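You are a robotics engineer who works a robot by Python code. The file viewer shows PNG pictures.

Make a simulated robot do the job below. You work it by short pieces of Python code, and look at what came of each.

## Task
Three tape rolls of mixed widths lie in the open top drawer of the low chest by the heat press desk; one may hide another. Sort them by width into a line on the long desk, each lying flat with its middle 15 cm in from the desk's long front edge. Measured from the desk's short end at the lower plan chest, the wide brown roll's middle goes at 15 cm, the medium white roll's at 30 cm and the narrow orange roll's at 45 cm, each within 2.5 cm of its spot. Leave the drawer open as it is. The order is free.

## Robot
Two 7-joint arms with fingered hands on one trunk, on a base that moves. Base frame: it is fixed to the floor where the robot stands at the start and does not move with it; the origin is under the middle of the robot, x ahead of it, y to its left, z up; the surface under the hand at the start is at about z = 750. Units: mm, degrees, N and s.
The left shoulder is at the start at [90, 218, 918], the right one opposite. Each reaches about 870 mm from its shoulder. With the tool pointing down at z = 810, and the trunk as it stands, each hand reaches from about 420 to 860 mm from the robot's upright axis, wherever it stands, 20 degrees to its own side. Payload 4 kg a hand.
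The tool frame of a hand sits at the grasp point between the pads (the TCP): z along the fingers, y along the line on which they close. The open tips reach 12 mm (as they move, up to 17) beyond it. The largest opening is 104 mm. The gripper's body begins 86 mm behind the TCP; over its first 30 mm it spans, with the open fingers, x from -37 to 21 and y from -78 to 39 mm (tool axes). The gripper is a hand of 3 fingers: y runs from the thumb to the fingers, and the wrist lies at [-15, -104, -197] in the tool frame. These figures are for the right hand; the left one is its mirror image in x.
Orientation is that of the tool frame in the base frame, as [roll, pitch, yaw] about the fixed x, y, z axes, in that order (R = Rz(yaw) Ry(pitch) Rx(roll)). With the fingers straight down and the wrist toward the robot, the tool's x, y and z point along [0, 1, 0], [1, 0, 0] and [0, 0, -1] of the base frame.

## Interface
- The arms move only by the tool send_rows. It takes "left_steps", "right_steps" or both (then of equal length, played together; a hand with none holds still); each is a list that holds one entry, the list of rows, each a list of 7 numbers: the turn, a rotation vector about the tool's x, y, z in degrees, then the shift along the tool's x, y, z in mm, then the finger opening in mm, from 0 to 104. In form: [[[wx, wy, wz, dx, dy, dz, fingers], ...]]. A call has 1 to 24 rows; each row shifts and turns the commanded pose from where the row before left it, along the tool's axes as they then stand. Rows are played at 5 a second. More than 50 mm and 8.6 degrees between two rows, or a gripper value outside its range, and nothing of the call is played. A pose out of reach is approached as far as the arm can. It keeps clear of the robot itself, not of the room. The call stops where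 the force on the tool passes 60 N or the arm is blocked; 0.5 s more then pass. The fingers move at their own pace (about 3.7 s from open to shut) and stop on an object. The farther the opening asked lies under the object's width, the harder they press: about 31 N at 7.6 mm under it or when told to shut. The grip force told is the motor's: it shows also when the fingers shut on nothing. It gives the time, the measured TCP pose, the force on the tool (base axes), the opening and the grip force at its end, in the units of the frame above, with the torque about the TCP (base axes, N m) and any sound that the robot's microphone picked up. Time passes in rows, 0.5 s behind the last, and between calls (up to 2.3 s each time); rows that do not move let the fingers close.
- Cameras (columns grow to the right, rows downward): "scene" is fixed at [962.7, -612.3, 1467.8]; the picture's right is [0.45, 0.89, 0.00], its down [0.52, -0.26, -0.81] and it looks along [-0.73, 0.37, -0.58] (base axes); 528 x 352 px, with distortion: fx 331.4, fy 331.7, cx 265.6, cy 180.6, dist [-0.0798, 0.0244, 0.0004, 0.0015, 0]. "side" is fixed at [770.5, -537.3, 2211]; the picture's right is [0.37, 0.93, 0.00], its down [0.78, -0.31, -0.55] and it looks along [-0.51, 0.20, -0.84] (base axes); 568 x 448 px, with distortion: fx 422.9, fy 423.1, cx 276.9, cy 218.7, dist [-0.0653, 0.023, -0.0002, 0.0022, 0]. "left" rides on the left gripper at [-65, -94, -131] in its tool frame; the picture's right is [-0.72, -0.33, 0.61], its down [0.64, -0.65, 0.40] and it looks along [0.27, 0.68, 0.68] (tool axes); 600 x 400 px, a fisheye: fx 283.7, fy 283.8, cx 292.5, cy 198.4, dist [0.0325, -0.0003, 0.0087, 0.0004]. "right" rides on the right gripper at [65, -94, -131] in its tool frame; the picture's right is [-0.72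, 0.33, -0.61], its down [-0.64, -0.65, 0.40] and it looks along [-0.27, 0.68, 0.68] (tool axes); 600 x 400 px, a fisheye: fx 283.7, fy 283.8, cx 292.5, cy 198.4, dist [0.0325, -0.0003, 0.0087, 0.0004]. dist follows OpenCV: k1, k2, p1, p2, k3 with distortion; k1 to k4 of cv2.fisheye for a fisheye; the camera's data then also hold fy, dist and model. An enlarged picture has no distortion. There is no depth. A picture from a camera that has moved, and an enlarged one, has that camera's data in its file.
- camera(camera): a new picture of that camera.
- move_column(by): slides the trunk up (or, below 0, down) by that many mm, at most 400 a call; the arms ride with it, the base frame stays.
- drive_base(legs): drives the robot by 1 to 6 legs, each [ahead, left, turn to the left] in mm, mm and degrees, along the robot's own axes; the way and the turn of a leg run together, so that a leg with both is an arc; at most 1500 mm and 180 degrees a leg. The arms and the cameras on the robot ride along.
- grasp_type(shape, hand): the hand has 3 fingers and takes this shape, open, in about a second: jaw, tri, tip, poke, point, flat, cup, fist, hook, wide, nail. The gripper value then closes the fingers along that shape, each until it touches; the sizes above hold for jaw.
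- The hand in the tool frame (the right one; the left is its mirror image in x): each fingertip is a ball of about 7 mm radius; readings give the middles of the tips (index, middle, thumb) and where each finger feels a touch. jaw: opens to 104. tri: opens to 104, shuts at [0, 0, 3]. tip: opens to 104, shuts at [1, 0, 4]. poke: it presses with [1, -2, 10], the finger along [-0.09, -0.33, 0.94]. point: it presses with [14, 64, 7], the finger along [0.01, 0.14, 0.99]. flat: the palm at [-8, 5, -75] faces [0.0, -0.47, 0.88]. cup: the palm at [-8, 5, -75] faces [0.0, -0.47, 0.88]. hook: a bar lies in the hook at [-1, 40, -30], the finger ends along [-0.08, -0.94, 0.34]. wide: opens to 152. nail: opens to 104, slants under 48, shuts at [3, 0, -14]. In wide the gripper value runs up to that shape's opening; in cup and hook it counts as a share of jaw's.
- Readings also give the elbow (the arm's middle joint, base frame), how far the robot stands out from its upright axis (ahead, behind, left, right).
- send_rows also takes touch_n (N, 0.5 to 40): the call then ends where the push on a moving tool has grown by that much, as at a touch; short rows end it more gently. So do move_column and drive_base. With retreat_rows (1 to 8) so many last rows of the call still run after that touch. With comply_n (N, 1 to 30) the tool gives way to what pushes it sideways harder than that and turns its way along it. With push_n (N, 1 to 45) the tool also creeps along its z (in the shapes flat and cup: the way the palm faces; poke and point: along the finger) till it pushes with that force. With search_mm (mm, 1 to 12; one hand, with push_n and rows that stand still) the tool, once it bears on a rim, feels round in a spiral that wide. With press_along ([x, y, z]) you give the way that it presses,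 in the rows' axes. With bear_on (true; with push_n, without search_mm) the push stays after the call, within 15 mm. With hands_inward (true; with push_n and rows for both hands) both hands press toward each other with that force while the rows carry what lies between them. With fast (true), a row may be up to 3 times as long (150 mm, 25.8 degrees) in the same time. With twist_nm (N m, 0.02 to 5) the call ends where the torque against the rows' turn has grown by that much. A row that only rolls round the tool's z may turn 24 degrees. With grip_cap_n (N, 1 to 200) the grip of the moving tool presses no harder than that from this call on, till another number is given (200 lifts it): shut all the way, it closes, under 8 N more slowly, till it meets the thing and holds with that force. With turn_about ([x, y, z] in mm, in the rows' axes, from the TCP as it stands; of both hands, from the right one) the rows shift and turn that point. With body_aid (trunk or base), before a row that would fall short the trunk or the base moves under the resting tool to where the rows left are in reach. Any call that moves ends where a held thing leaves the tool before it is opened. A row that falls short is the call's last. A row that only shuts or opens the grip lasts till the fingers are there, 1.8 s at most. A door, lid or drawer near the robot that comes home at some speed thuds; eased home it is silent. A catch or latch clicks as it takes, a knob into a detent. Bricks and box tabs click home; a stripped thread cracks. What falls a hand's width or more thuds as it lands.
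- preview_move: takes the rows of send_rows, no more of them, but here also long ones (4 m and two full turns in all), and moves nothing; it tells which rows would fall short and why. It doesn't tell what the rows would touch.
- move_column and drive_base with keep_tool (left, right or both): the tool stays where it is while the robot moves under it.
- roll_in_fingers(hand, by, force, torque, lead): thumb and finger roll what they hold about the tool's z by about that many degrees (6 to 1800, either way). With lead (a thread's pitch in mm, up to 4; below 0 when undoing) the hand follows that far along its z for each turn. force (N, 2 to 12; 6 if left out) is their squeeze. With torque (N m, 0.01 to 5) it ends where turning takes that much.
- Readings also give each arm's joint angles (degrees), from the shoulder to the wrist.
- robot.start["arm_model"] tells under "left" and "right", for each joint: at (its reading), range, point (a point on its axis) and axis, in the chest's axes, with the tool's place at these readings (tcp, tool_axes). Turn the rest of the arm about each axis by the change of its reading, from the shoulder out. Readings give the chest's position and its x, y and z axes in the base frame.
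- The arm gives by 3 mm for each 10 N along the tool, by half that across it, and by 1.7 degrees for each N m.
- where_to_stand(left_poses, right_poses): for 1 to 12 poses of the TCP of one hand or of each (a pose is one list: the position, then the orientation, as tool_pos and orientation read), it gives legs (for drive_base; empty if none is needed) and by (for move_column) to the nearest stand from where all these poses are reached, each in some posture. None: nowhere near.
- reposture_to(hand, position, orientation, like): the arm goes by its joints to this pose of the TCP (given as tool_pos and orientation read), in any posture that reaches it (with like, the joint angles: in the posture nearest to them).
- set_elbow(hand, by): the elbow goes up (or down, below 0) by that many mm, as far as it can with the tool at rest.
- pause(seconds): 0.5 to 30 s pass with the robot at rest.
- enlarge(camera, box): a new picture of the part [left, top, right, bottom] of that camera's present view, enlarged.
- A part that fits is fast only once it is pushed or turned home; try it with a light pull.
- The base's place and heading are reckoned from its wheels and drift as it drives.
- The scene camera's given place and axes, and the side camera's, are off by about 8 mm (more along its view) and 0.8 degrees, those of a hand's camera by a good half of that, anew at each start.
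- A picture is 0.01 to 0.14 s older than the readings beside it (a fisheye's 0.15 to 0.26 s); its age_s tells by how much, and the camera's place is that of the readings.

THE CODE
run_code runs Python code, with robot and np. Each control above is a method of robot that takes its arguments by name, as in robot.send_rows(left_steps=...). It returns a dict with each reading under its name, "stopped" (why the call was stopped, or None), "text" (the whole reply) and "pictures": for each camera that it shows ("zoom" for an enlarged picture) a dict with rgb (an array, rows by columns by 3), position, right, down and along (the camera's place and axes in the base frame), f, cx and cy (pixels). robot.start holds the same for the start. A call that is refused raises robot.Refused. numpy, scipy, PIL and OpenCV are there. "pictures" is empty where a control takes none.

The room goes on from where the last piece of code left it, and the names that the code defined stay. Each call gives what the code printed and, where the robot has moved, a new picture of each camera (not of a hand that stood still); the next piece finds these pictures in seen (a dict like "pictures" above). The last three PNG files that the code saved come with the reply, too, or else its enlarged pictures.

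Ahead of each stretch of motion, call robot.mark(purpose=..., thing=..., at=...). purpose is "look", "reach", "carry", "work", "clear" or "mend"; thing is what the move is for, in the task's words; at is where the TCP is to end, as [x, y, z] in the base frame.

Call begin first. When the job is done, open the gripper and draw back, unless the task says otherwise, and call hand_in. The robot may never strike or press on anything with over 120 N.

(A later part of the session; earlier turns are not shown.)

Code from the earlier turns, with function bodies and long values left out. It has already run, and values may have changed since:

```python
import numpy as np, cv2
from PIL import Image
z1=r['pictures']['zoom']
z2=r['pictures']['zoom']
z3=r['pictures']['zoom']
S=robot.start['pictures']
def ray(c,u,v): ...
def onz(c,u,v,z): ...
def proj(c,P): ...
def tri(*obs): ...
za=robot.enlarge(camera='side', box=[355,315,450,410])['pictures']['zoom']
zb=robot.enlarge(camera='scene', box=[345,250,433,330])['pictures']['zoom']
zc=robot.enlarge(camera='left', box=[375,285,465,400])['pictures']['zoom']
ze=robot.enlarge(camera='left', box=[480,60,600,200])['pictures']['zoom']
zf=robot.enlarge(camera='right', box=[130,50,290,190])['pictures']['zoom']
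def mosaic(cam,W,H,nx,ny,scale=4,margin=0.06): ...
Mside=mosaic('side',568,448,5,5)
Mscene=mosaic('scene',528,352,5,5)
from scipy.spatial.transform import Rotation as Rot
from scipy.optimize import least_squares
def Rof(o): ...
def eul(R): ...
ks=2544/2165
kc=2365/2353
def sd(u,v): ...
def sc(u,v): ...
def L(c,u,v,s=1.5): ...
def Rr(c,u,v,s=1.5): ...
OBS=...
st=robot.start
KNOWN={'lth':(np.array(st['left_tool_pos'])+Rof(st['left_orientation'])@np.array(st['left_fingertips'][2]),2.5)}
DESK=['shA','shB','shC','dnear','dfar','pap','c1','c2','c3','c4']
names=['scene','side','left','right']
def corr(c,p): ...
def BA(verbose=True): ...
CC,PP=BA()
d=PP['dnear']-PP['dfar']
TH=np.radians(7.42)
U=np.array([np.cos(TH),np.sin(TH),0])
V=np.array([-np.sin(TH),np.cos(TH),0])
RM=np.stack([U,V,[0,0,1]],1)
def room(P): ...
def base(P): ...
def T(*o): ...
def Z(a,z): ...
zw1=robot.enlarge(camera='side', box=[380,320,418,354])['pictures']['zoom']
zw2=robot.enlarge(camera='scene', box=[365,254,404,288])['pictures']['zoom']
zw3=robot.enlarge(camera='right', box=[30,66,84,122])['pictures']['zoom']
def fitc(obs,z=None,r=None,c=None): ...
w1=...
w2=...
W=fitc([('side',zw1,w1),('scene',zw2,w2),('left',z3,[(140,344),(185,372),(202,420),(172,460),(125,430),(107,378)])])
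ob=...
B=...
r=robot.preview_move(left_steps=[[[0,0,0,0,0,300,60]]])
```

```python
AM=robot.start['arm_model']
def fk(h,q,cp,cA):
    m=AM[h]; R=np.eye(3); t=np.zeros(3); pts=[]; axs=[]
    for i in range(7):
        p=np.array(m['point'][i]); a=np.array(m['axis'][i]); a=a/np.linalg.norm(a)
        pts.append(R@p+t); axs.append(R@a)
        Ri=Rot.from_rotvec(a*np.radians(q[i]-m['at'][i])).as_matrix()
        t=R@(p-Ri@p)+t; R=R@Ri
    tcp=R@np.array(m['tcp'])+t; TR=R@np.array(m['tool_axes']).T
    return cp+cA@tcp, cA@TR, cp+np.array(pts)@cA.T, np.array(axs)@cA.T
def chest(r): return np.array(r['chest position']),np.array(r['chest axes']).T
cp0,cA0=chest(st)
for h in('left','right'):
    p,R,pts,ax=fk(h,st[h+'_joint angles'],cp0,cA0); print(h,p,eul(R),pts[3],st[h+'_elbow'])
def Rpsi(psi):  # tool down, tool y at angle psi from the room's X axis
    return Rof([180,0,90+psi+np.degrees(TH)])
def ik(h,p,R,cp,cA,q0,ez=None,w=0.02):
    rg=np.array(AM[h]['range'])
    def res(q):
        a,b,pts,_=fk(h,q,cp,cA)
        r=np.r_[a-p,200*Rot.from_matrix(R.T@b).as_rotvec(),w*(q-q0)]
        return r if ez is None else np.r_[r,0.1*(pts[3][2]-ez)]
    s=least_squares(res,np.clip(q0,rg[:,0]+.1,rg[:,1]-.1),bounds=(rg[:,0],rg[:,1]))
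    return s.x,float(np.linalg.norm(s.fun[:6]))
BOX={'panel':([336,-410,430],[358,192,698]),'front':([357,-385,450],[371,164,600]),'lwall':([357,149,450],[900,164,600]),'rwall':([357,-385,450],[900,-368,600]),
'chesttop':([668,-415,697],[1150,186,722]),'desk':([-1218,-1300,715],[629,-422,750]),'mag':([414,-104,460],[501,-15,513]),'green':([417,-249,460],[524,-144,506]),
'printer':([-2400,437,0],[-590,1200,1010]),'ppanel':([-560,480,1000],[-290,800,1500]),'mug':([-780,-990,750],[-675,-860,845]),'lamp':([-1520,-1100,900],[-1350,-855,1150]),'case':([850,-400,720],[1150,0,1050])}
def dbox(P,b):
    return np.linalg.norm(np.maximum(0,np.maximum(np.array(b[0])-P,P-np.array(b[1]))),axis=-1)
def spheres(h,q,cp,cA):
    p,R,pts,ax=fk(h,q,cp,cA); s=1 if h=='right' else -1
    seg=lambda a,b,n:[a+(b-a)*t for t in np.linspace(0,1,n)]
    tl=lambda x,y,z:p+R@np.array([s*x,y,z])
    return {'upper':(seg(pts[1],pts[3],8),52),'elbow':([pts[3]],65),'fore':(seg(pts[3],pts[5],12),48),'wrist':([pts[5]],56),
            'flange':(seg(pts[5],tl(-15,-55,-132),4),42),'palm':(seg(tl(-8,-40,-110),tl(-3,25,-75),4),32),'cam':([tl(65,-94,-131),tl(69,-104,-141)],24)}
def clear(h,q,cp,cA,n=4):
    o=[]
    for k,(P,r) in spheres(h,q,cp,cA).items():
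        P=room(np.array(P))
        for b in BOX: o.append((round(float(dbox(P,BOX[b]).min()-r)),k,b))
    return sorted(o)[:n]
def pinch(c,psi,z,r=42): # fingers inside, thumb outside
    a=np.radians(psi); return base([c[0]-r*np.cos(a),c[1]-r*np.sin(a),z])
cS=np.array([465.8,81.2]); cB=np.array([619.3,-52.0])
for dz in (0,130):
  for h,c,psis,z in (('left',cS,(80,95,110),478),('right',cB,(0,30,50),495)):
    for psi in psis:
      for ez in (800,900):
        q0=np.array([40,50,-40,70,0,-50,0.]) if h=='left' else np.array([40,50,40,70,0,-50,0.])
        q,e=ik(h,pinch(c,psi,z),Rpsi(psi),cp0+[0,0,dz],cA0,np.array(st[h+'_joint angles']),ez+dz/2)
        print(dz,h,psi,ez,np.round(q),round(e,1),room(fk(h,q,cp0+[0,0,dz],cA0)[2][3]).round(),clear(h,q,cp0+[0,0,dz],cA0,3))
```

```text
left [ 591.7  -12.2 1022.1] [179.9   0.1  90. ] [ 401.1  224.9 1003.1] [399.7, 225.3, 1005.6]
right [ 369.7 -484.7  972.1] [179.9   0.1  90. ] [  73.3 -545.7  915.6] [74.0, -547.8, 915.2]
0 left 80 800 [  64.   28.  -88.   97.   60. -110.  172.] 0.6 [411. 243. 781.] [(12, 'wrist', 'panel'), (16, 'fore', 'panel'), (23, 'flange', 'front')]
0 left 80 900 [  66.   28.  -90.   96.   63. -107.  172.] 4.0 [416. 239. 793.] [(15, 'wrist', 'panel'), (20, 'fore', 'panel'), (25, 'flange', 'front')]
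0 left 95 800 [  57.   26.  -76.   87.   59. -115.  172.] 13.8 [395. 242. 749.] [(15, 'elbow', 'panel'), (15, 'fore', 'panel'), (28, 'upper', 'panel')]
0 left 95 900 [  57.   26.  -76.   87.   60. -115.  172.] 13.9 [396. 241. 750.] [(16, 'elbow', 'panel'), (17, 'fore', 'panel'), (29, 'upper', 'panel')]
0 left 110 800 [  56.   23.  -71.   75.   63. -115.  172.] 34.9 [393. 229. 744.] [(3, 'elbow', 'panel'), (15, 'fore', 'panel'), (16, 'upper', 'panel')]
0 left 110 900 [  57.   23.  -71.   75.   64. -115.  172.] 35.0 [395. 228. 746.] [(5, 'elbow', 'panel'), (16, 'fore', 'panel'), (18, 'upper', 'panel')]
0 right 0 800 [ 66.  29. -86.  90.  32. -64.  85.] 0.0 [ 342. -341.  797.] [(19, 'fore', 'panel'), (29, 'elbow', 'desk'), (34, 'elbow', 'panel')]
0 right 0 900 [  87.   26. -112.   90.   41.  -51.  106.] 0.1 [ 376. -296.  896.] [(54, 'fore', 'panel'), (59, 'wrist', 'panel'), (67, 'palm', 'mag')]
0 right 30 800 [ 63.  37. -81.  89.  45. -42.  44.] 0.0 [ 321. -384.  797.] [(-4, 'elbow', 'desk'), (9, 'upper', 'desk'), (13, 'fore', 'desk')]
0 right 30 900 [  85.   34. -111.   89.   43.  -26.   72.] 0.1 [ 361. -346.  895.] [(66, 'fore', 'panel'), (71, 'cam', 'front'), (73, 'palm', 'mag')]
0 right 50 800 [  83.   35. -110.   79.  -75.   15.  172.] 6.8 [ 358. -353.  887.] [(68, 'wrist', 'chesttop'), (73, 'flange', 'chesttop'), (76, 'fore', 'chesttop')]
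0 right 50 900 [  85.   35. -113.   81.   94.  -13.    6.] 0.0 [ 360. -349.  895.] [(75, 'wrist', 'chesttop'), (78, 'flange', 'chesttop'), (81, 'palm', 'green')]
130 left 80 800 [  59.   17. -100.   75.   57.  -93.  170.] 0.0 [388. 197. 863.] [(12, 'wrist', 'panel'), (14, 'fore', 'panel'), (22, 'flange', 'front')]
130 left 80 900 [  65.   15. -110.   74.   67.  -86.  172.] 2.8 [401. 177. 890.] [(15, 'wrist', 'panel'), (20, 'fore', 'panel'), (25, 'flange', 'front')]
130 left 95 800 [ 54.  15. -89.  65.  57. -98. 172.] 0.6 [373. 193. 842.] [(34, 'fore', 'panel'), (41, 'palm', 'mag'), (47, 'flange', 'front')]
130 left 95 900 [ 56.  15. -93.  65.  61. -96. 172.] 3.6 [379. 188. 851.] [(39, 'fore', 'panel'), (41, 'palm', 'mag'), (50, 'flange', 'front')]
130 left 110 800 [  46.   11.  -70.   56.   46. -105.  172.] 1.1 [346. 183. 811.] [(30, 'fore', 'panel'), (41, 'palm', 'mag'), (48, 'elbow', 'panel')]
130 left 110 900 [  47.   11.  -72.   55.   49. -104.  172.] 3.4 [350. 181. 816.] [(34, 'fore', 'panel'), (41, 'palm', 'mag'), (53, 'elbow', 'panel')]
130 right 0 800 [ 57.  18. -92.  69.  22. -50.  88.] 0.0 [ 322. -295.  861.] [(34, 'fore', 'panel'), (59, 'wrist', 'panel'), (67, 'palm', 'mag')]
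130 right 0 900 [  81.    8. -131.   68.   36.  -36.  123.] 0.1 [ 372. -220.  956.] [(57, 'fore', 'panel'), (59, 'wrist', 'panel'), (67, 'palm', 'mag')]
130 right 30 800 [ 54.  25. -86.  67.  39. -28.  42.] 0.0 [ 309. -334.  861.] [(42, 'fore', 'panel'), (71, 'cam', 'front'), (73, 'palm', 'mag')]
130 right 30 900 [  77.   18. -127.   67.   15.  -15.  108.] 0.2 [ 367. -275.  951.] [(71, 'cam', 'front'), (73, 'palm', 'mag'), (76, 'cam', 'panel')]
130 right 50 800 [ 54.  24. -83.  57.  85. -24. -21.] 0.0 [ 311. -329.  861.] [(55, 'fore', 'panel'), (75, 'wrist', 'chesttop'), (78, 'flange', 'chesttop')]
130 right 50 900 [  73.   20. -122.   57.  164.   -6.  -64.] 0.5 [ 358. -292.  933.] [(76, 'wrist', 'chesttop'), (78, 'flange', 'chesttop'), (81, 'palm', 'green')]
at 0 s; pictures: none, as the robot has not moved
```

```python
def simrows(h,q,cp,cA,poses,W=None):
    q=np.array(q,float); out=[]; rg=np.array(AM[h]['range'])
    for p,R in poses:
        for it in range(12):
            a,b,pts,ax=fk(h,q,cp,cA)
            e=np.r_[(p-a)/1000,0.3*Rot.from_matrix(R@b.T).as_rotvec()]
            J=np.stack([np.r_[np.cross(ax[i],a-pts[i])/1000,0.3*ax[i]] for i in range(7)],1)
            dq=J.T@np.linalg.solve(J@J.T+1e-4*np.eye(6),e)
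            q=np.clip(q+np.degrees(dq)*0.6,rg[:,0],rg[:,1])
        out.append(q.copy())
    return out
for dz in (0,130):
  cp=cp0+[0,0,dz]
  for h,c,psis,z in (('right',cS,(85,100),474),('left',cB,(0,-20),495)):
    for psi in psis:
      for ez in (800,880,960):
       for q0 in ([[70,20,-90,80,130,-40,-40],[70,20,-90,80,-50,40,140]] if h=='right' else [[70,20,-90,80,40,-50,60]]):
        q,e=ik(h,pinch(c,psi,z),Rpsi(psi),cp,cA0,np.array(q0,float),ez+dz/2)
        print(dz,h,psi,ez,np.round(q),round(e,1),room(fk(h,q,cp,cA0)[2][3]).round(),clear(h,q,cp,cA0,3))
print('plain descent, left')
p0=np.array(st['left_tool_pos']); p1=pinch(cB,-15,495)
poses=[(p0+(p1-p0)*t,Rpsi(-7.4-7.6*t)) for t in np.linspace(0,1,21)]
for (p,R),q in list(zip(poses,simrows('left',st['left_joint angles'],cp0,cA0,poses)))[::4]:
    print(room(p),q.round(),room(fk('left',q,cp0,cA0)[2][3]).round(),clear('left',q,cp0,cA0,2))
```

```text
0 right 85 800 [ 68.  28. -91.  89.  87. -33. -25.] 0.0 [ 345. -334.  800.] [(-5, 'cam', 'front'), (2, 'cam', 'panel'), (13, 'fore', 'panel')]
0 right 85 800 [ 68.  28. -91.  89. -93.  33. 155.] 0.0 [ 345. -334.  800.] [(-5, 'cam', 'front'), (2, 'cam', 'panel'), (13, 'fore', 'panel')]
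0 right 85 880 [  85.   24. -113.   89.  113.  -14.  -33.] 0.0 [ 376. -292.  880.] [(-5, 'cam', 'front'), (2, 'cam', 'panel'), (37, 'palm', 'mag')]
0 right 85 880 [  85.   24. -113.   89.  -67.   14.  147.] 0.0 [ 376. -292.  880.] [(-5, 'cam', 'front'), (2, 'cam', 'panel'), (37, 'palm', 'mag')]
0 right 85 960 [  94.   19. -124.   88.  164.   -7.  -74.] 0.7 [ 383. -256.  917.] [(-5, 'cam', 'front'), (2, 'cam', 'panel'), (38, 'palm', 'mag')]
0 right 85 960 [ 103.   11. -137.   88.   63.   13.   38.] 0.2 [ 381. -203.  949.] [(-5, 'cam', 'front'), (2, 'cam', 'panel'), (37, 'palm', 'mag')]
0 right 100 800 [ 69.  24. -90.  79. 108. -41. -56.] 0.0 [ 352. -312.  800.] [(27, 'fore', 'panel'), (30, 'cam', 'front'), (37, 'elbow', 'panel')]
0 right 100 800 [ 69.  24. -90.  79. -72.  41. 124.] 0.0 [ 352. -312.  800.] [(27, 'fore', 'panel'), (30, 'cam', 'front'), (37, 'elbow', 'panel')]
0 right 100 880 [  86.   20. -114.   79.  147.  -26.  -76.] 0.0 [ 379. -271.  878.] [(30, 'cam', 'front'), (38, 'palm', 'mag'), (41, 'cam', 'panel')]
0 right 100 880 [  86.   20. -114.   79.  -33.   26.  104.] 0.0 [ 379. -271.  878.] [(30, 'cam', 'front'), (38, 'palm', 'mag'), (41, 'cam', 'panel')]
0 right 100 960 [  91.   18. -121.   79.  164.  -23.  -88.] 0.9 [ 383. -251.  899.] [(30, 'cam', 'front'), (39, 'palm', 'mag'), (41, 'cam', 'panel')]
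0 right 100 960 [ 105.    4. -144.   78.   48.   30.   48.] 0.2 [ 376. -165.  946.] [(30, 'cam', 'front'), (39, 'palm', 'mag'), (41, 'cam', 'panel')]
0 left 0 800 [ 66.  32. -86.  93.  31. -73.  97.] 0.0 [416. 260. 800.] [(51, 'fore', 'panel'), (59, 'wrist', 'panel'), (67, 'palm', 'mag')]
0 left 0 880 [  83.   30. -107.   93.   41.  -62.  112.] 0.0 [438. 222. 879.] [(59, 'wrist', 'panel'), (64, 'fore', 'panel'), (67, 'palm', 'mag')]
0 left 0 960 [ 101.   19. -132.   93.   50.  -46.  132.] 0.0 [431. 139. 958.] [(59, 'wrist', 'panel'), (65, 'fore', 'panel'), (67, 'palm', 'mag')]
0 left -20 800 [ 62.  40. -83.  97.  31. -58.  76.] 0.0 [405. 304. 800.] [(51, 'fore', 'panel'), (70, 'palm', 'mag'), (71, 'cam', 'front')]
0 left -20 880 [  80.   38. -106.   97.   35.  -48.   95.] 0.0 [432. 268. 879.] [(70, 'palm', 'mag'), (71, 'cam', 'front'), (73, 'wrist', 'panel')]
0 left -20 960 [  99.   27. -132.   96.   33.  -35.  123.] 0.0 [437. 187. 958.] [(70, 'palm', 'mag'), (71, 'cam', 'front'), (73, 'wrist', 'panel')]
130 right 85 800 [ 59.  16. -99.  65. 105. -23. -50.] 0.0 [ 327. -280.  865.] [(-5, 'cam', 'front'), (2, 'cam', 'panel'), (25, 'fore', 'panel')]
130 right 85 800 [ 59.  16. -99.  65. -75.  23. 130.] 0.0 [ 327. -280.  865.] [(-5, 'cam', 'front'), (2, 'cam', 'panel'), (25, 'fore', 'panel')]
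130 right 85 880 [  73.   10. -123.   65.  164.  -12.  -87.] 0.4 [ 359. -239.  919.] [(-5, 'cam', 'front'), (2, 'cam', 'panel'), (37, 'palm', 'mag')]
130 right 85 880 [  77.    7. -130.   65.   15.   12.   69.] 0.2 [ 364. -222.  933.] [(-5, 'cam', 'front'), (2, 'cam', 'panel'), (37, 'palm', 'mag')]
130 right 85 960 [  74.   10. -123.   65.  164.  -11.  -86.] 1.6 [ 360. -239.  921.] [(-5, 'cam', 'front'), (2, 'cam', 'panel'), (38, 'palm', 'mag')]
130 right 85 960 [  85.   -2. -147.   64.   67.   20.   35.] 0.9 [ 366. -170.  959.] [(-5, 'cam', 'front'), (2, 'cam', 'panel'), (38, 'palm', 'mag')]
130 right 100 800 [ 61.  10. -98.  52. 125. -36. -81.] 0.0 [ 331. -248.  865.] [(30, 'cam', 'front'), (38, 'palm', 'mag'), (41, 'cam', 'panel')]
130 right 100 800 [ 61.  10. -98.  52. -55.  36.  99.] 0.0 [ 331. -248.  865.] [(30, 'cam', 'front'), (38, 'palm', 'mag'), (41, 'cam', 'panel')]
130 right 100 880 [  72.    6. -121.   52.  164.  -29.  -99.] 0.6 [ 353. -219.  906.] [(30, 'cam', 'front'), (39, 'palm', 'mag'), (41, 'cam', 'panel')]
130 right 100 880 [  80.   -1. -142.   52.   27.   30.   58.] 0.2 [ 360. -177.  933.] [(30, 'cam', 'front'), (39, 'palm', 'mag'), (41, 'cam', 'panel')]
130 right 100 960 [  72.    6. -121.   53.  164.  -29.  -99.] 1.8 [ 354. -219.  908.] [(30, 'cam', 'front'), (40, 'cam', 'panel'), (40, 'palm', 'mag')]
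130 right 100 960 [  81.   -3. -147.   52.   36.   31.   53.] 1.5 [ 360. -166.  939.] [(29, 'cam', 'front'), (39, 'palm', 'mag'), (40, 'cam', 'panel')]
130 left 0 800 [ 57.  22. -93.  72.  22. -59. 101.] 0.0 [389. 221. 865.] [(53, 'fore', 'panel'), (59, 'wrist', 'panel'), (67, 'palm', 'mag')]
130 left 0 880 [  77.   15. -123.   72.   37.  -48.  124.] 0.0 [421. 157. 943.] [(59, 'wrist', 'panel'), (63, 'fore', 'panel'), (67, 'palm', 'mag')]
130 left 0 960 [  89.    2. -147.   71.   47.  -35.  144.] 0.5 [409.  80. 985.] [(59, 'wrist', 'panel'), (63, 'fore', 'panel'), (67, 'palm', 'mag')]
130 left -20 800 [ 54.  29. -90.  76.  20. -44.  81.] 0.0 [383. 263. 865.] [(60, 'fore', 'panel'), (70, 'palm', 'mag'), (71, 'cam', 'front')]
130 left -20 880 [  74.   23. -121.   75.   24.  -36.  112.] 0.0 [425. 203. 943.] [(70, 'palm', 'mag'), (71, 'cam', 'front'), (73, 'wrist', 'panel')]
130 left -20 960 [  88.    9. -147.   75.   19.  -28.  148.] 0.4 [423. 117. 990.] [(70, 'palm', 'mag'), (71, 'cam', 'front'), (73, 'wrist', 'panel')]
plain descent, left
[ 585.9  -91.1 1018.4] [  99.   26.  -34.   76.   53. -115.   53.] [ 427.  170. 1001.] [(211, 'palm', 'case'), (218, 'upper', 'panel')]
[584.5 -81.1 913.7] [  85.   28.  -36.   92.   50. -112.   58.] [440. 206. 922.] [(170, 'upper', 'panel'), (174, 'elbow', 'panel')]
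[583.1 -71.1 809. ] [  72.   30.  -41.  102.   45. -105.   61.] [433. 240. 852.] [(113, 'elbow', 'panel'), (118, 'upper', 'panel')]
[581.6 -61.1 704.4] [ 61.  32. -47. 106.  37. -96.  61.] [411. 269. 793.] [(52, 'palm', 'chesttop'), (69, 'elbow', 'panel')]
[580.2 -51.1 599.7] [ 51.  33. -53. 104.  29. -84.  61.] [384. 290. 746.] [(34, 'fore', 'panel'), (35, 'palm', 'chesttop')]
[578.7 -41.1 495. ] [ 44.  31. -59.  96.  21. -71.  62.] [355. 296. 708.] [(-8, 'fore', 'panel'), (39, 'elbow', 'panel')]
at 0 s; pictures: none, as the robot has not moved
```

```python
from scipy.spatial.transform import Slerp
from scipy.interpolate import CubicSpline, PchipInterpolator
last=st
def pose(h,r=None):
    r=r or last; return np.array(r[h+'_tool_pos'],float),Rof(r[h+'_orientation'])
def path(p0,R0,wps,n,ease=True):
    # wps: list of (p,R); smooth curve through them, n poses
    P=np.array([p0]+[w[0] for w in wps]); Rs=Rot.from_matrix([R0]+[w[1] for w in wps])
    ang=np.degrees((Rs[:-1].inv()*Rs[1:]).magnitude())
    d=np.maximum(np.maximum(np.linalg.norm(np.diff(P,axis=0),axis=1),ang*5.5),1e-3)
    s=np.r_[0,np.cumsum(d)]; s/=s[-1]
    if ease and n>3:
        w=np.ones(n); w[0]=w[-1]=.45
        if n>6: w[1]=w[-2]=.8
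        t=np.cumsum(w)/w.sum()
    else: t=np.arange(1,n+1)/n
    t=np.clip(t,0,1)
    return list(zip(PchipInterpolator(s,P)(t),Slerp(s,Rs)(t).as_matrix()))
def torows(p0,R0,poses,g):
    g=np.broadcast_to(g,len(poses)); rows=[]
    for (p,R),gg in zip(poses,g):
        rows.append([*np.degrees(Rot.from_matrix(R0.T@R).as_rotvec()),*(R0.T@(p-p0)),gg]); p0,R0=p,R
    return [[round(float(x),3) for x in r] for r in rows]
def show(r,hs=('left','right')):
    global last; last=r
    print('t',r['time'],'stopped:',r['stopped'],'base',r['robot x, y, heading'],'chest',r['chest position'],'out',r['stands out'])
    for h in hs:
        p,R=pose(h,r); y=room(R[:,1])
        print(h,'room',room(p),'psi',round(np.degrees(np.arctan2(y[1],y[0])),1),'ori',r[h+'_orientation'],'F',r[h+'_force'],'T',r[h+'_wrist_torque'],'w',r[h+'_gripper_width'],'grip',r[h+'_finger_force'])
        print('   tips',r[h+'_fingertips'],'q',r[h+'_joint angles'],'elbow',room(r[h+'_elbow']))
        print('   ',clear(h,r[h+'_joint angles'],*chest(r),3))
    for l in r['text'].split('\n'):
        if l.split(':')[0] not in st: print('  >',l)
p0,R0=pose('left')
pre=base([562,-40,735]); Rl=Rpsi(-15)
qf,e=ik('left',pinch(cB,-15,495),Rl,cp0,cA0,np.array([70,20,-90,80,40,-50,60.]),850)
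up=simrows('left',qf,cp0,cA0,path(pinch(cB,-15,495),Rl,[(pre,Rl)],10)); qpre=up[-1]; print(qf.round(),qpre.round())
qs=np.array(st['left_joint angles'])
for t in np.linspace(0,1,7):
    q=qs+(qpre-qs)*t; a,b,pts,_=fk('left',q,cp0,cA0); print(room(a),eul(b),room(pts[3]),clear('left',q,cp0,cA0,2))
r=robot.preview_move(left_steps=[[[0,0,30,100,0,200,104]]]); print(r['text'])
R1=R0@Rot.from_rotvec([0,0,np.radians(30)]).as_matrix()
print(p0+R0@[100,0,200]+(R1@np.array(st['left_fingertips']).T).T)
```

```text
[ 74.  38. -98.  96.  34. -56.  93.] [ 96.  53. -86. 113.  63. -69.  82.]
[ 585.2  -88.5 1022.1] [179.9   0.1  90. ] [ 426.8  171.2 1003.1] [(212, 'palm', 'case'), (219, 'upper', 'panel')]
[598.6 -95.6 999.8] [173.7  -1.   89.9] [ 428.4  193.4 1002.9] [(204, 'palm', 'case'), (218, 'upper', 'panel')]
[607.4 -99.4 965.3] [169.9  -2.1  88.6] [ 428.5  216.2 1002.1] [(199, 'palm', 'case'), (218, 'upper', 'panel')]
[610.3 -97.3 918.8] [168.7  -2.9  86.7] [ 427.1  239.6 1000.8] [(198, 'palm', 'case'), (219, 'upper', 'panel')]
[605.3 -87.2 862.3] [170.1  -3.1  84.6] [423.9 263.5 999.1] [(192, 'palm', 'chesttop'), (202, 'palm', 'case')]
[590.  -67.8 799.3] [174.   -2.2  83. ] [418.7 287.8 997.1] [(134, 'palm', 'chesttop'), (206, 'flange', 'chesttop')]
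[562. -40. 735.] [180.    0.   82.4] [411.4 312.3 994.8] [(88, 'palm', 'chesttop'), (170, 'cam', 'panel')]
every row is in reach
left fingertips at the last pose, as now bent (base frame): [[639.0, 53.0, 818.0], [649.0, 67.0, 817.0], [541.0, 116.0, 819.0]]
[[639.7  51.2 815.1]
 [649.3  66.  814.8]
 [541.7 115.1 816.7]]
at 0 s; pictures: scene, side
```

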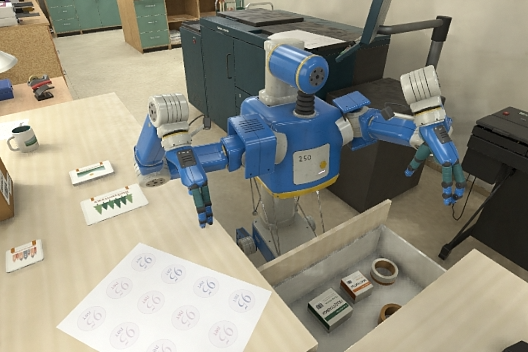

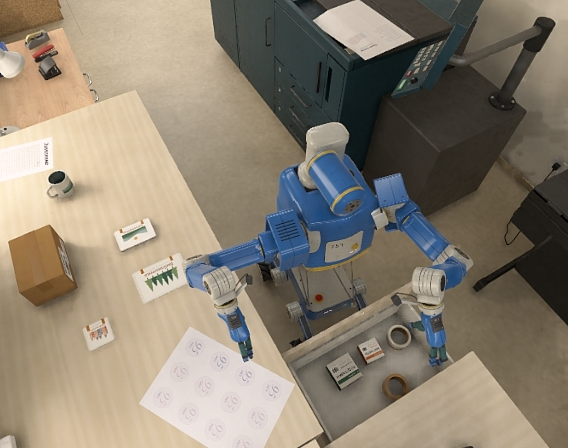

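```python
gB=pinch(cB,-15,492)
robot.mark(purpose='reach',thing='wide brown roll',at=gB.round(1).tolist())
r=robot.reposture_to(hand='left',position=pre.tolist(),orientation=eul(Rl).tolist(),like=qpre.tolist()); show(r)
```

```text
t 2.5 stopped: None base [-1.3, -0.6, 0.1] chest [3.8, -3.0, 894.0] out [641.0, 305.0, 432.0, 606.0]
left room [561.7 -40.2 736. ] psi -14.9 ori [180.0, 0.1, 82.5] F [-0.1, -0.6, 0.6] T [-0.01, 0.01, 0.0] w 103.6 grip 0.0
   tips [[-6.5, 58.3, 3.4], [11.1, 59.2, 3.8], [-0.2, -58.5, 2.2]] q [93.9, 52.6, -83.3, 113.4, 62.7, -70.6, 80.7] elbow [414.2 314.7 981.7]
    [(89, 'palm', 'chesttop'), (172, 'flange', 'chesttop'), (173, 'cam', 'panel')]
right room [ 304.4 -530.8  969.5] psi -7.3 ori [-179.9, -0.1, 90.1] F [0.0, 0.0, 1.3] T [-0.01, 0.01, -0.01] w 103.5 grip 0.0
   tips [[6.2, 57.7, 3.6], [-10.4, 59.9, 3.6], [-0.1, -59.5, 1.6]] q [-7.3, 89.2, 60.1, 105.4, 95.2, -105.4, 14.0] elbow [   2.6 -552.8  915.2]
    [(101, 'elbow', 'desk'), (105, 'upper', 'desk'), (118, 'fore', 'desk')]
at 3 s; pictures: scene, left, side
```

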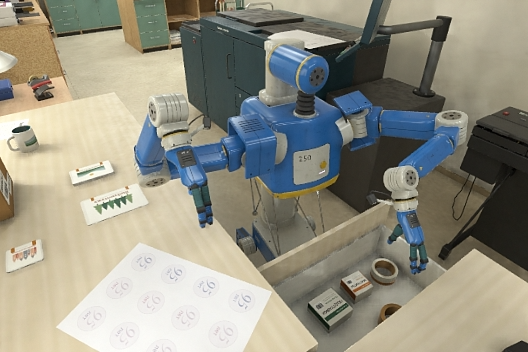

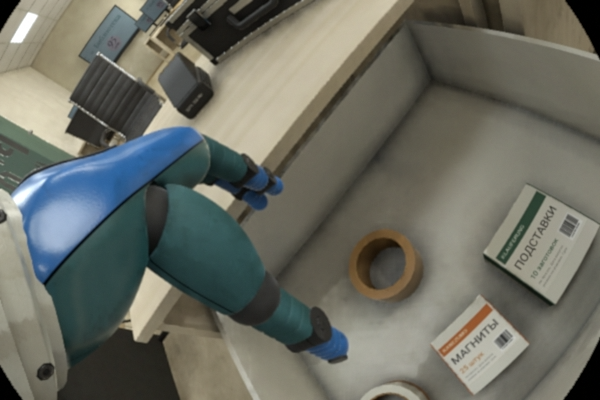

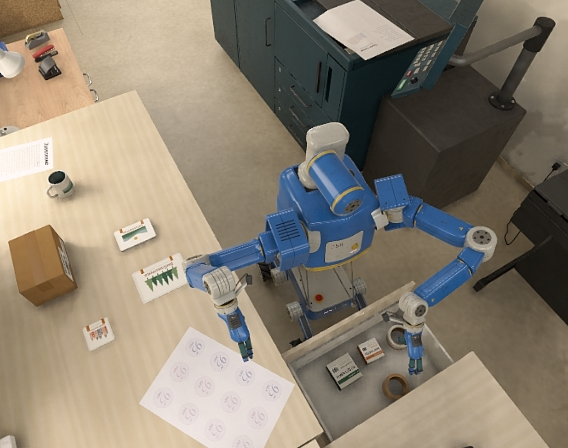

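```python
def circ(c,z,r,n=48):
    a=np.linspace(0,2*np.pi,n,endpoint=False); return base(np.stack([c[0]+r*np.cos(a),c[1]+r*np.sin(a),z+0*a],1))
def overlay(n,cam,sets,fn,k=1):
    im=cv2.resize(cam['rgb'],None,fx=k,fy=k,interpolation=cv2.INTER_CUBIC).copy()
    for P,col in sets:
        for u,v in proj(corr(cam,CC[n]),P):
            if abs(u)<1e4 and abs(v)<1e4: cv2.circle(im,(int(round((u+.5)*k-.5)),int(round((v+.5)*k-.5))),2,col,-1)
    Image.fromarray(im).save(fn)
L1=seen['left']
l1a=robot.enlarge(camera='left',box=[335,215,440,315])['pictures']['zoom']
l1b=robot.enlarge(camera='left',box=[420,175,600,400])['pictures']['zoom']
overlay('left',l1a,[(circ(cB,507,48),(255,0,0)),(circ(cB,507,35.5),(0,255,0)),(circ(cB,460,48),(0,0,255))],'o1.png')
overlay('left',l1b,[(np.array([PP[k] for k in ('ma','mb','mc','md','ga','gb','gc','gd')]),(255,0,0))],'o2.png')
```

```text
at 3 s; pictures: o1.png, o2.png
```

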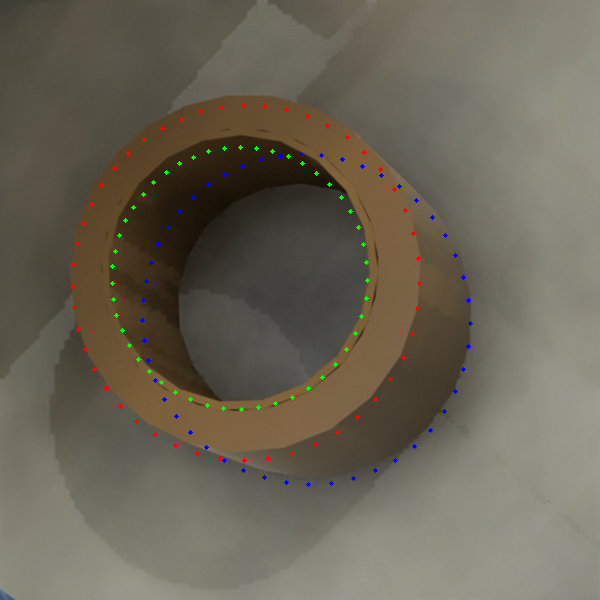

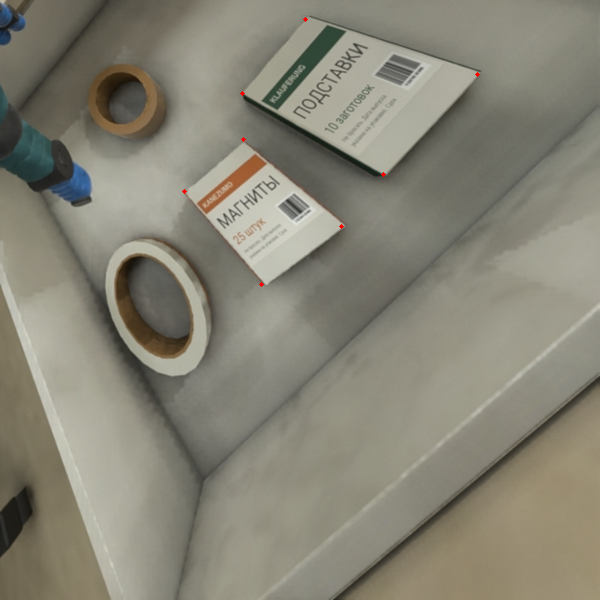

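```python
for k,uv in dict(ma=(264,285),mb=(184,190),mc=(245,139),md=(344,226),ga=(386,175),gb=(245,92),gc=(308,16),gd=(481,73)).items(): OBS[k].append(L(l1b,*uv,1.2))
OBS['fc']=[sd(1470,1156),sc(1625,1084),L(z3,181,538,2),L(l1b,203,479,2)]
CC,PP=BA(False)
for n in names: print(n,np.round(CC[n],2).tolist())
for k in ['dnear','dfar','chest','fc','ma','mb','mc','md','ga','gb','gc','gd']: print(k,room(PP[k]))
b_obs=[('right',zw3,[(142,250),(160,212),(210,195),(280,195),(360,212),(430,248),(480,290),(495,330),(480,365),(430,384),(360,386),(280,371),(205,335),(158,292)]),
 ('left',zc,[(225,35),(285,55),(322,100),(328,160),(300,202),(250,212),(195,190),(157,135),(155,80),(185,44)]),
 ('left',l1a,[(240,95),(330,113),(400,185),(420,270),(385,380),(310,440),(235,452),(140,415),(80,330),(72,250),(110,165),(170,112)]),
 ('side',za,[(245,270),(285,285),(310,320),(311,355),(255,389),(220,368),(201,325),(210,287)])]
B=fitc(b_obs); print(B, fitc(b_obs[2:3],z=B[1]))
w_obs=[('side',zw1,w1),('scene',zw2,w2),('left',z3,[(140,344),(185,372),(202,420),(172,460),(125,430),(107,378)]),('left',l1b,[(140,239),(175,254),(200,290),(205,335),(192,368),(165,376),(130,352),(108,310),(107,270),(120,247)])]
W=fitc(w_obs); print(W,fitc(w_obs[3:],z=W[1]))
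```

```text
scene [-2.27, 9.48, 7.69, 0.2, 0.11, -0.43]
side [5.7, 0.71, -2.26, 0.07, -0.08, -0.17]
left [1.2, 0.62, 2.86, -0.19, 0.29, -0.55]
right [0.37, -0.36, -4.83, -0.04, 0.23, 0.39]
dnear [ 627.9 -422.4  750.5]
dfar [-1215.8  -424.1   750.5]
chest [666.9 182.2 721.6]
fc [368.6 148.  467.7]
ma [421.7 -16.2 513. ]
mb [500.1 -26.5 514.5]
mc [ 492.4 -105.3  514.9]
md [413.8 -94.5 512.2]
ga [ 416.2 -146.7  506.4]
gb [ 520.  -146.   506.5]
gc [ 522.6 -248.5  504.9]
gd [ 418.2 -249.6  506.7]
(array([618.2, -54.1]), np.float64(509.0), np.float64(47.9), 0.93) (array([619.1, -54.1]), np.float64(509.0), np.float64(48.1), 0.3)
(array([463.7,  79.5]), np.float64(501.7), np.float64(48.2), 1.14) (array([463.7,  79.4]), np.float64(501.7), np.float64(48.8), 1.64)
at 3 s; pictures: none, as the robot has not moved
```

```python
cB=np.array([618.8,-54.1]); gB=pinch(cB,-15,497,41.5)
robot.mark(purpose='reach',thing='wide brown roll',at=gB.round(1).tolist())
p0,R0=pose('left')
ps=path(p0,R0,[(gB+[0,0,45],Rl)],11)
r=robot.send_rows(left_steps=[torows(p0,R0,ps,32)]); show(r,['left'])
```

```text
t 5.1 stopped: None base [-1.3, -0.6, 0.1] chest [0.9, -0.8, 888.5] out [642.0, 305.0, 411.0, 606.0]
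left room [578.9 -43.  540.1] psi -14.9 ori [-179.9, 0.1, 82.5] F [-0.1, 0.0, -0.2] T [-0.01, -0.01, 0.02] w 31.1 grip 0.1
   tips [[-6.5, 23.5, 3.7], [10.4, 23.0, 4.2], [-0.1, -24.2, 3.1]] q [77.0, 41.5, -93.4, 101.9, 39.3, -60.1, 89.0] elbow [425.1 290.2 866.6]
    [(71, 'palm', 'chesttop'), (73, 'wrist', 'panel'), (77, 'cam', 'panel')]
  > left joints allow a turn about the tool's z of: [40.0, -140.0]
at 5 s; pictures: scene, left, side
```

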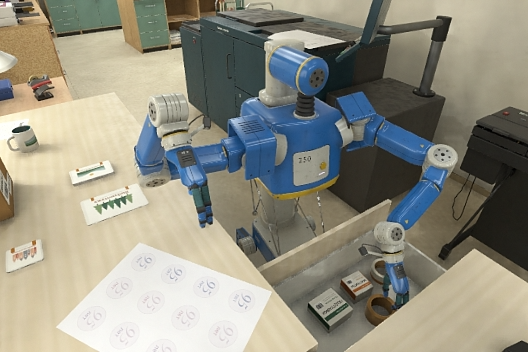

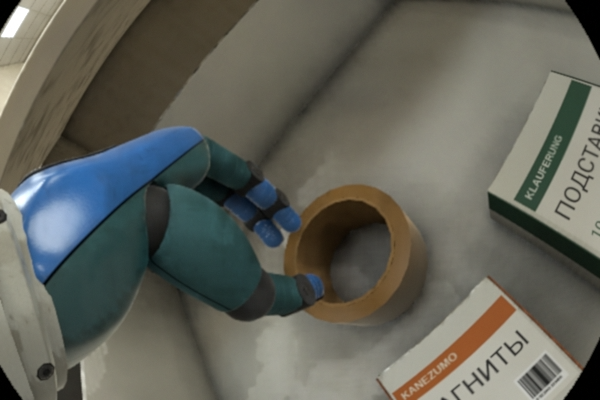

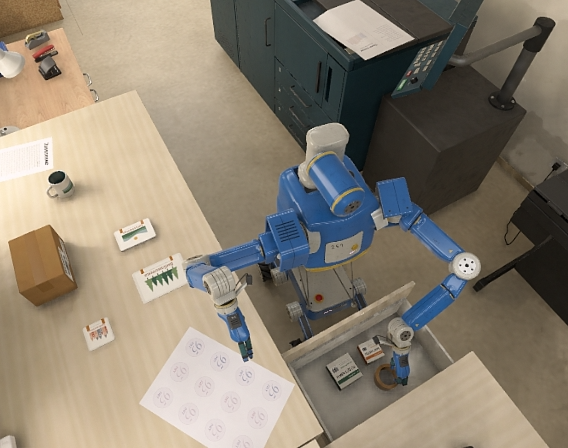

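```python
def tips(h,r=None):
    r=r or last; p,R=pose(h,r); return p+np.array(r[h+'_fingertips'])@R.T
l2=robot.enlarge(camera='left',box=[200,140,440,350])['pictures']['zoom']
overlay('left',l2,[(circ(cB,509,48),(255,0,0)),(circ(cB,509,35.5),(0,255,0)),(circ(cB,461,48),(0,0,255)),(tips('left'),(255,255,0))],'o1.png')
s2=robot.enlarge(camera='scene',box=[355,215,430,335])['pictures']['zoom']
overlay('scene',s2,[(circ(cB,509,48),(255,0,0)),(tips('left'),(255,255,0))],'o2.png',2)
```

```text
at 5 s; pictures: o1.png, o2.png
```

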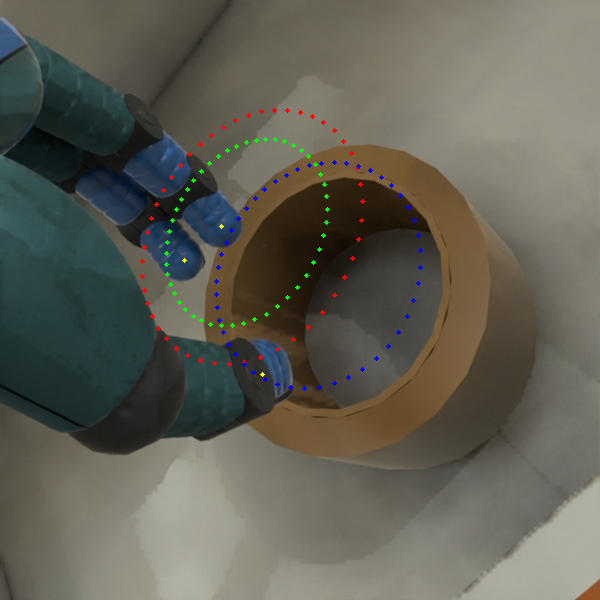

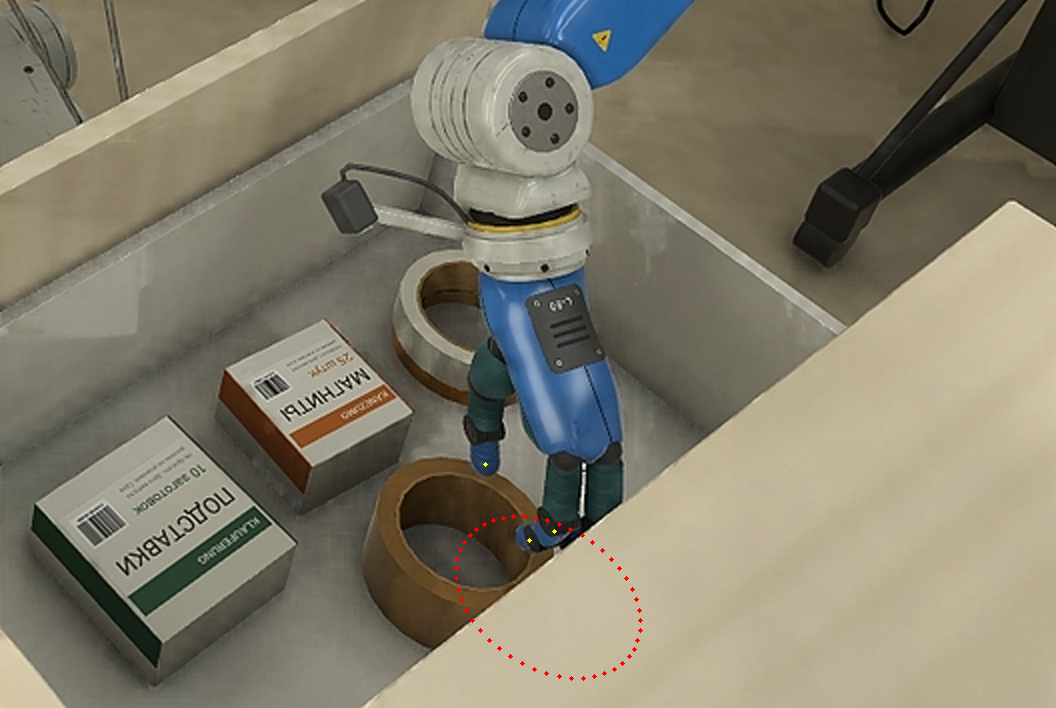

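```python
print(last['text'])
ob2=[('left',l2,[(360,145),(408,152),(465,195),(490,258),(477,335),(440,395),(380,440),(320,457),(265,443),(208,335),(208,290),(245,210),(300,161)]),
     ('scene',s2,[(u/2-.25,v/2-.25) for u,v in [(440,458),(400,466),(379,500),(383,540),(415,580),(460,601),(520,487)]])]
print(fitc(ob2),fitc(ob2[:1],z=509),fitc(ob2[1:],z=509),fitc(ob2[:1],r=48))
pts=np.array([PP[k] for k in ('ma','mb','mc','md','ga','gb','gc','gd','fc','chest')])
cS=np.array([464.3,79.2])
s3=robot.enlarge(camera='scene',box=[290,190,470,352])['pictures']['zoom']
overlay('scene',s3,[(pts,(255,0,0)),(circ(cS,501.5,48),(0,255,0)),(base([[349.3,195,690]]),(0,0,255))],'o1.png',2)
s4=robot.enlarge(camera='side',box=[320,300,440,410])['pictures']['zoom']
cB2=fitc(ob2[:1],z=509)[0]
overlay('side',s4,[(pts,(255,0,0)),(circ(cS,501.5,48),(0,255,0)),(circ(cB2,509,48),(255,0,0))],'o2.png',2)
l3=robot.enlarge(camera='left',box=[250,120,600,400])['pictures']['zoom']
overlay('left',l3,[(pts,(255,0,0)),(circ(cB2,509,48),(255,0,0)),(circ(cS,501.5,48),(0,255,0))],'o3.png',1)
```

```text
time: 5.1
left_tool_pos: [579.6, 32.1, 540.1]
left_orientation: [-179.9, 0.1, 82.5]
left_force: [-0.1, 0.0, -0.2]
left_wrist_torque: [-0.01, -0.01, 0.02]
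left_gripper_width: 31.1
left_finger_force: 0.1
left_shape: jaw
left_fingertips: [[-6.5, 23.5, 3.7], [10.4, 23.0, 4.2], [-0.1, -24.2, 3.1]]
left_joint angles: [77.0, 41.5, -93.4, 101.9, 39.3, -60.1, 89.0]
left_elbow: [384.1, 342.7, 866.6]
right_tool_pos: [370.5, -487.0, 969.6]
right_orientation: [-179.9, -0.1, 90.1]
right_force: [0.1, 0.3, -0.5]
right_wrist_torque: [0.01, 0.03, -0.02]
right_gripper_width: 103.5
right_finger_force: 0.0
right_shape: jaw
right_fingertips: [[6.2, 57.7, 3.6], [-10.4, 59.9, 3.6], [-0.1, -59.5, 1.6]]
right_joint angles: [-7.1, 89.9, 60.2, 104.6, 95.6, -105.5, 13.9]
right_elbow: [75.6, -543.9, 915.5]
left joints allow a turn about the tool's z of: [40.0, -140.0]
trunk travel left (down, up): [-310.0, 630.0]
robot x, y, heading: [-1.3, -0.6, 0.1]
stands out: [642.0, 305.0, 411.0, 606.0]
chest position: [0.9, -0.8, 888.5]
chest axes: [[1.0, 0.0, -0.0021], [0.0, 1.0, 0.0016], [0.0021, -0.0016, 1.0]]
(array([570.6, -63. ]), np.float64(515.3), np.float64(46.5), 1.82) (array([575.5, -61.2]), 509, np.float64(47.5), 1.03) (array([567.1, -59.7]), 509, np.float64(47.7), 0.8) (array([576.5, -61. ]), np.float64(507.5), 48, 1.04)
at 5 s; pictures: o1.png, o2.png, o3.png
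```

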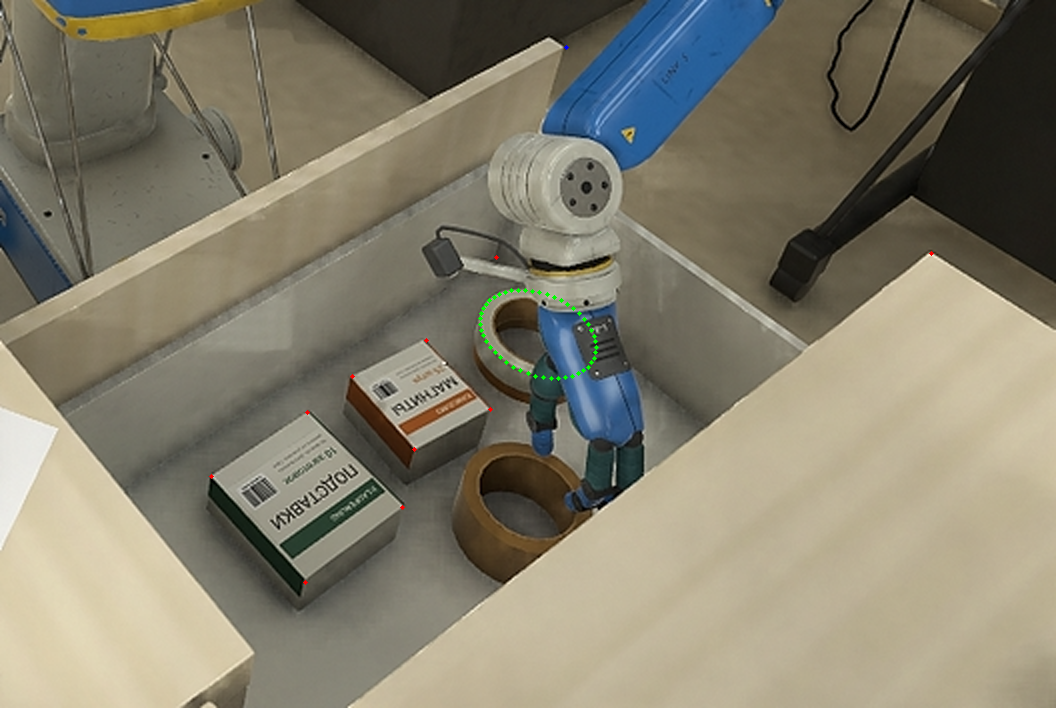

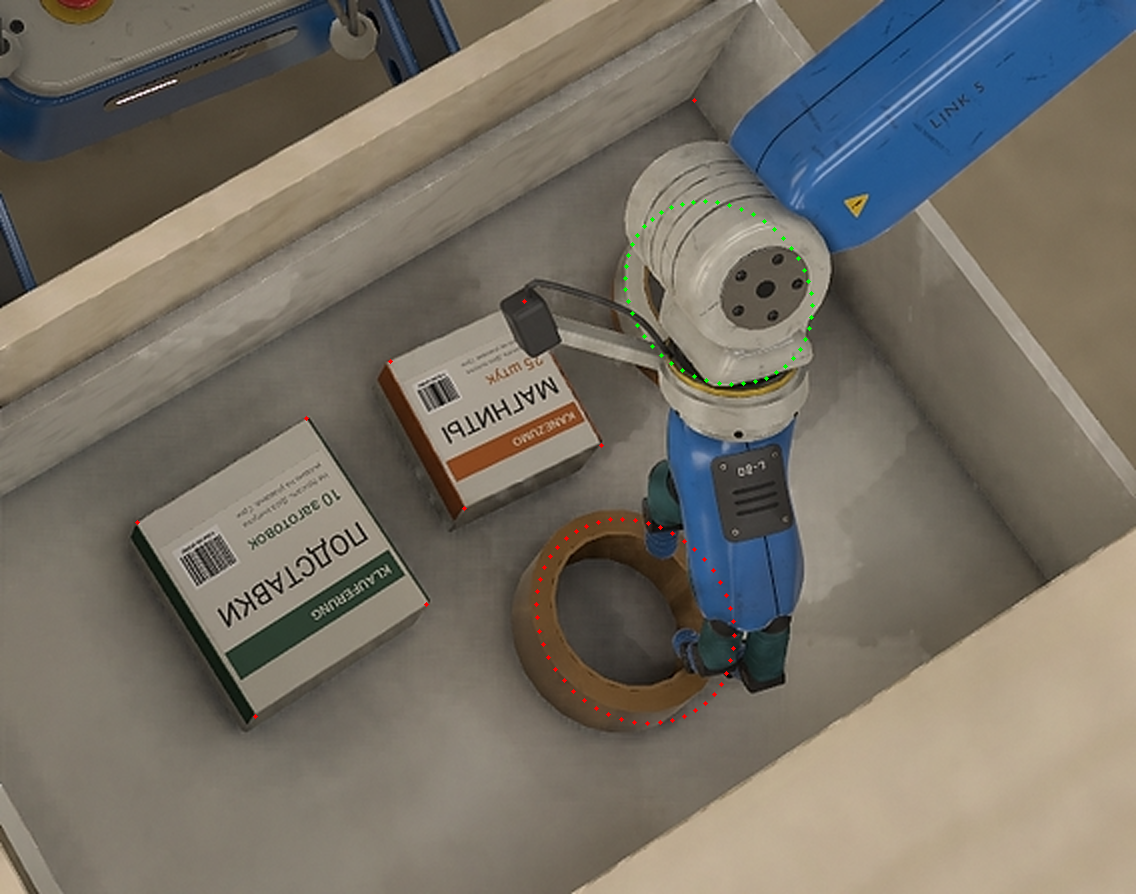

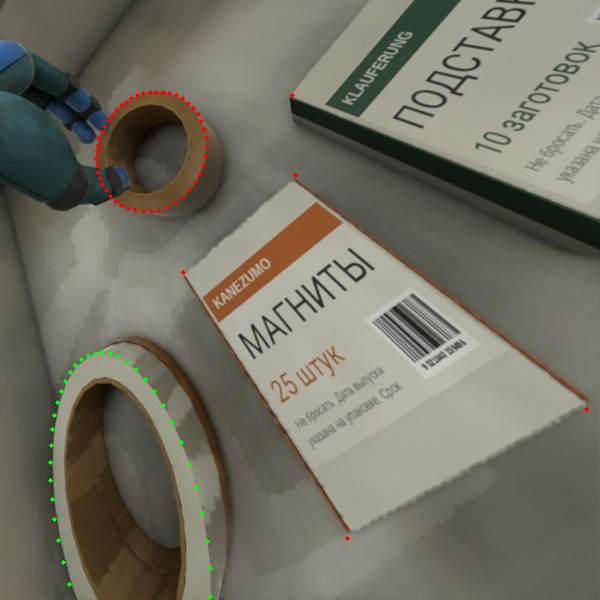

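```python
r=robot.pause(seconds=1.0); show(r,['left'])
s5=robot.enlarge(camera='scene',box=[355,280,410,335])['pictures']['zoom']
s6=robot.enlarge(camera='side',box=[360,350,410,400])['pictures']['zoom']
l4=robot.enlarge(camera='left',box=[250,150,480,370])['pictures']['zoom']
for n,c,f in(('scene',s5,'o1.png'),('side',s6,'o2.png'),('left',l4,'o3.png')):
    overlay(n,c,[(circ([567.1,-59.7],509,48),(255,0,0))],f)
```

```text
t 6.3 stopped: None base [-1.3, -0.6, 0.1] chest [0.8, -0.9, 888.5] out [642.0, 305.0, 411.0, 606.0]
left room [579.2 -43.3 540.6] psi -14.9 ori [180.0, 0.1, 82.5] F [-0.1, 0.5, 0.3] T [0.0, 0.0, 0.0] w 31.1 grip 0.0
   tips [[-6.5, 23.5, 3.7], [10.4, 23.0, 4.2], [-0.1, -24.2, 3.1]] q [77.0, 41.5, -93.4, 101.9, 39.3, -60.1, 89.0] elbow [425.1 290.2 866.6]
    [(71, 'palm', 'chesttop'), (73, 'wrist', 'panel'), (77, 'cam', 'panel')]
  > left_mean force: [-0.33, 0.01, 0.09]
  > right_mean force: [-0.17, -0.05, 0.02]
at 6 s; pictures: scene, side, o1.png, o2.png, o3.png
```

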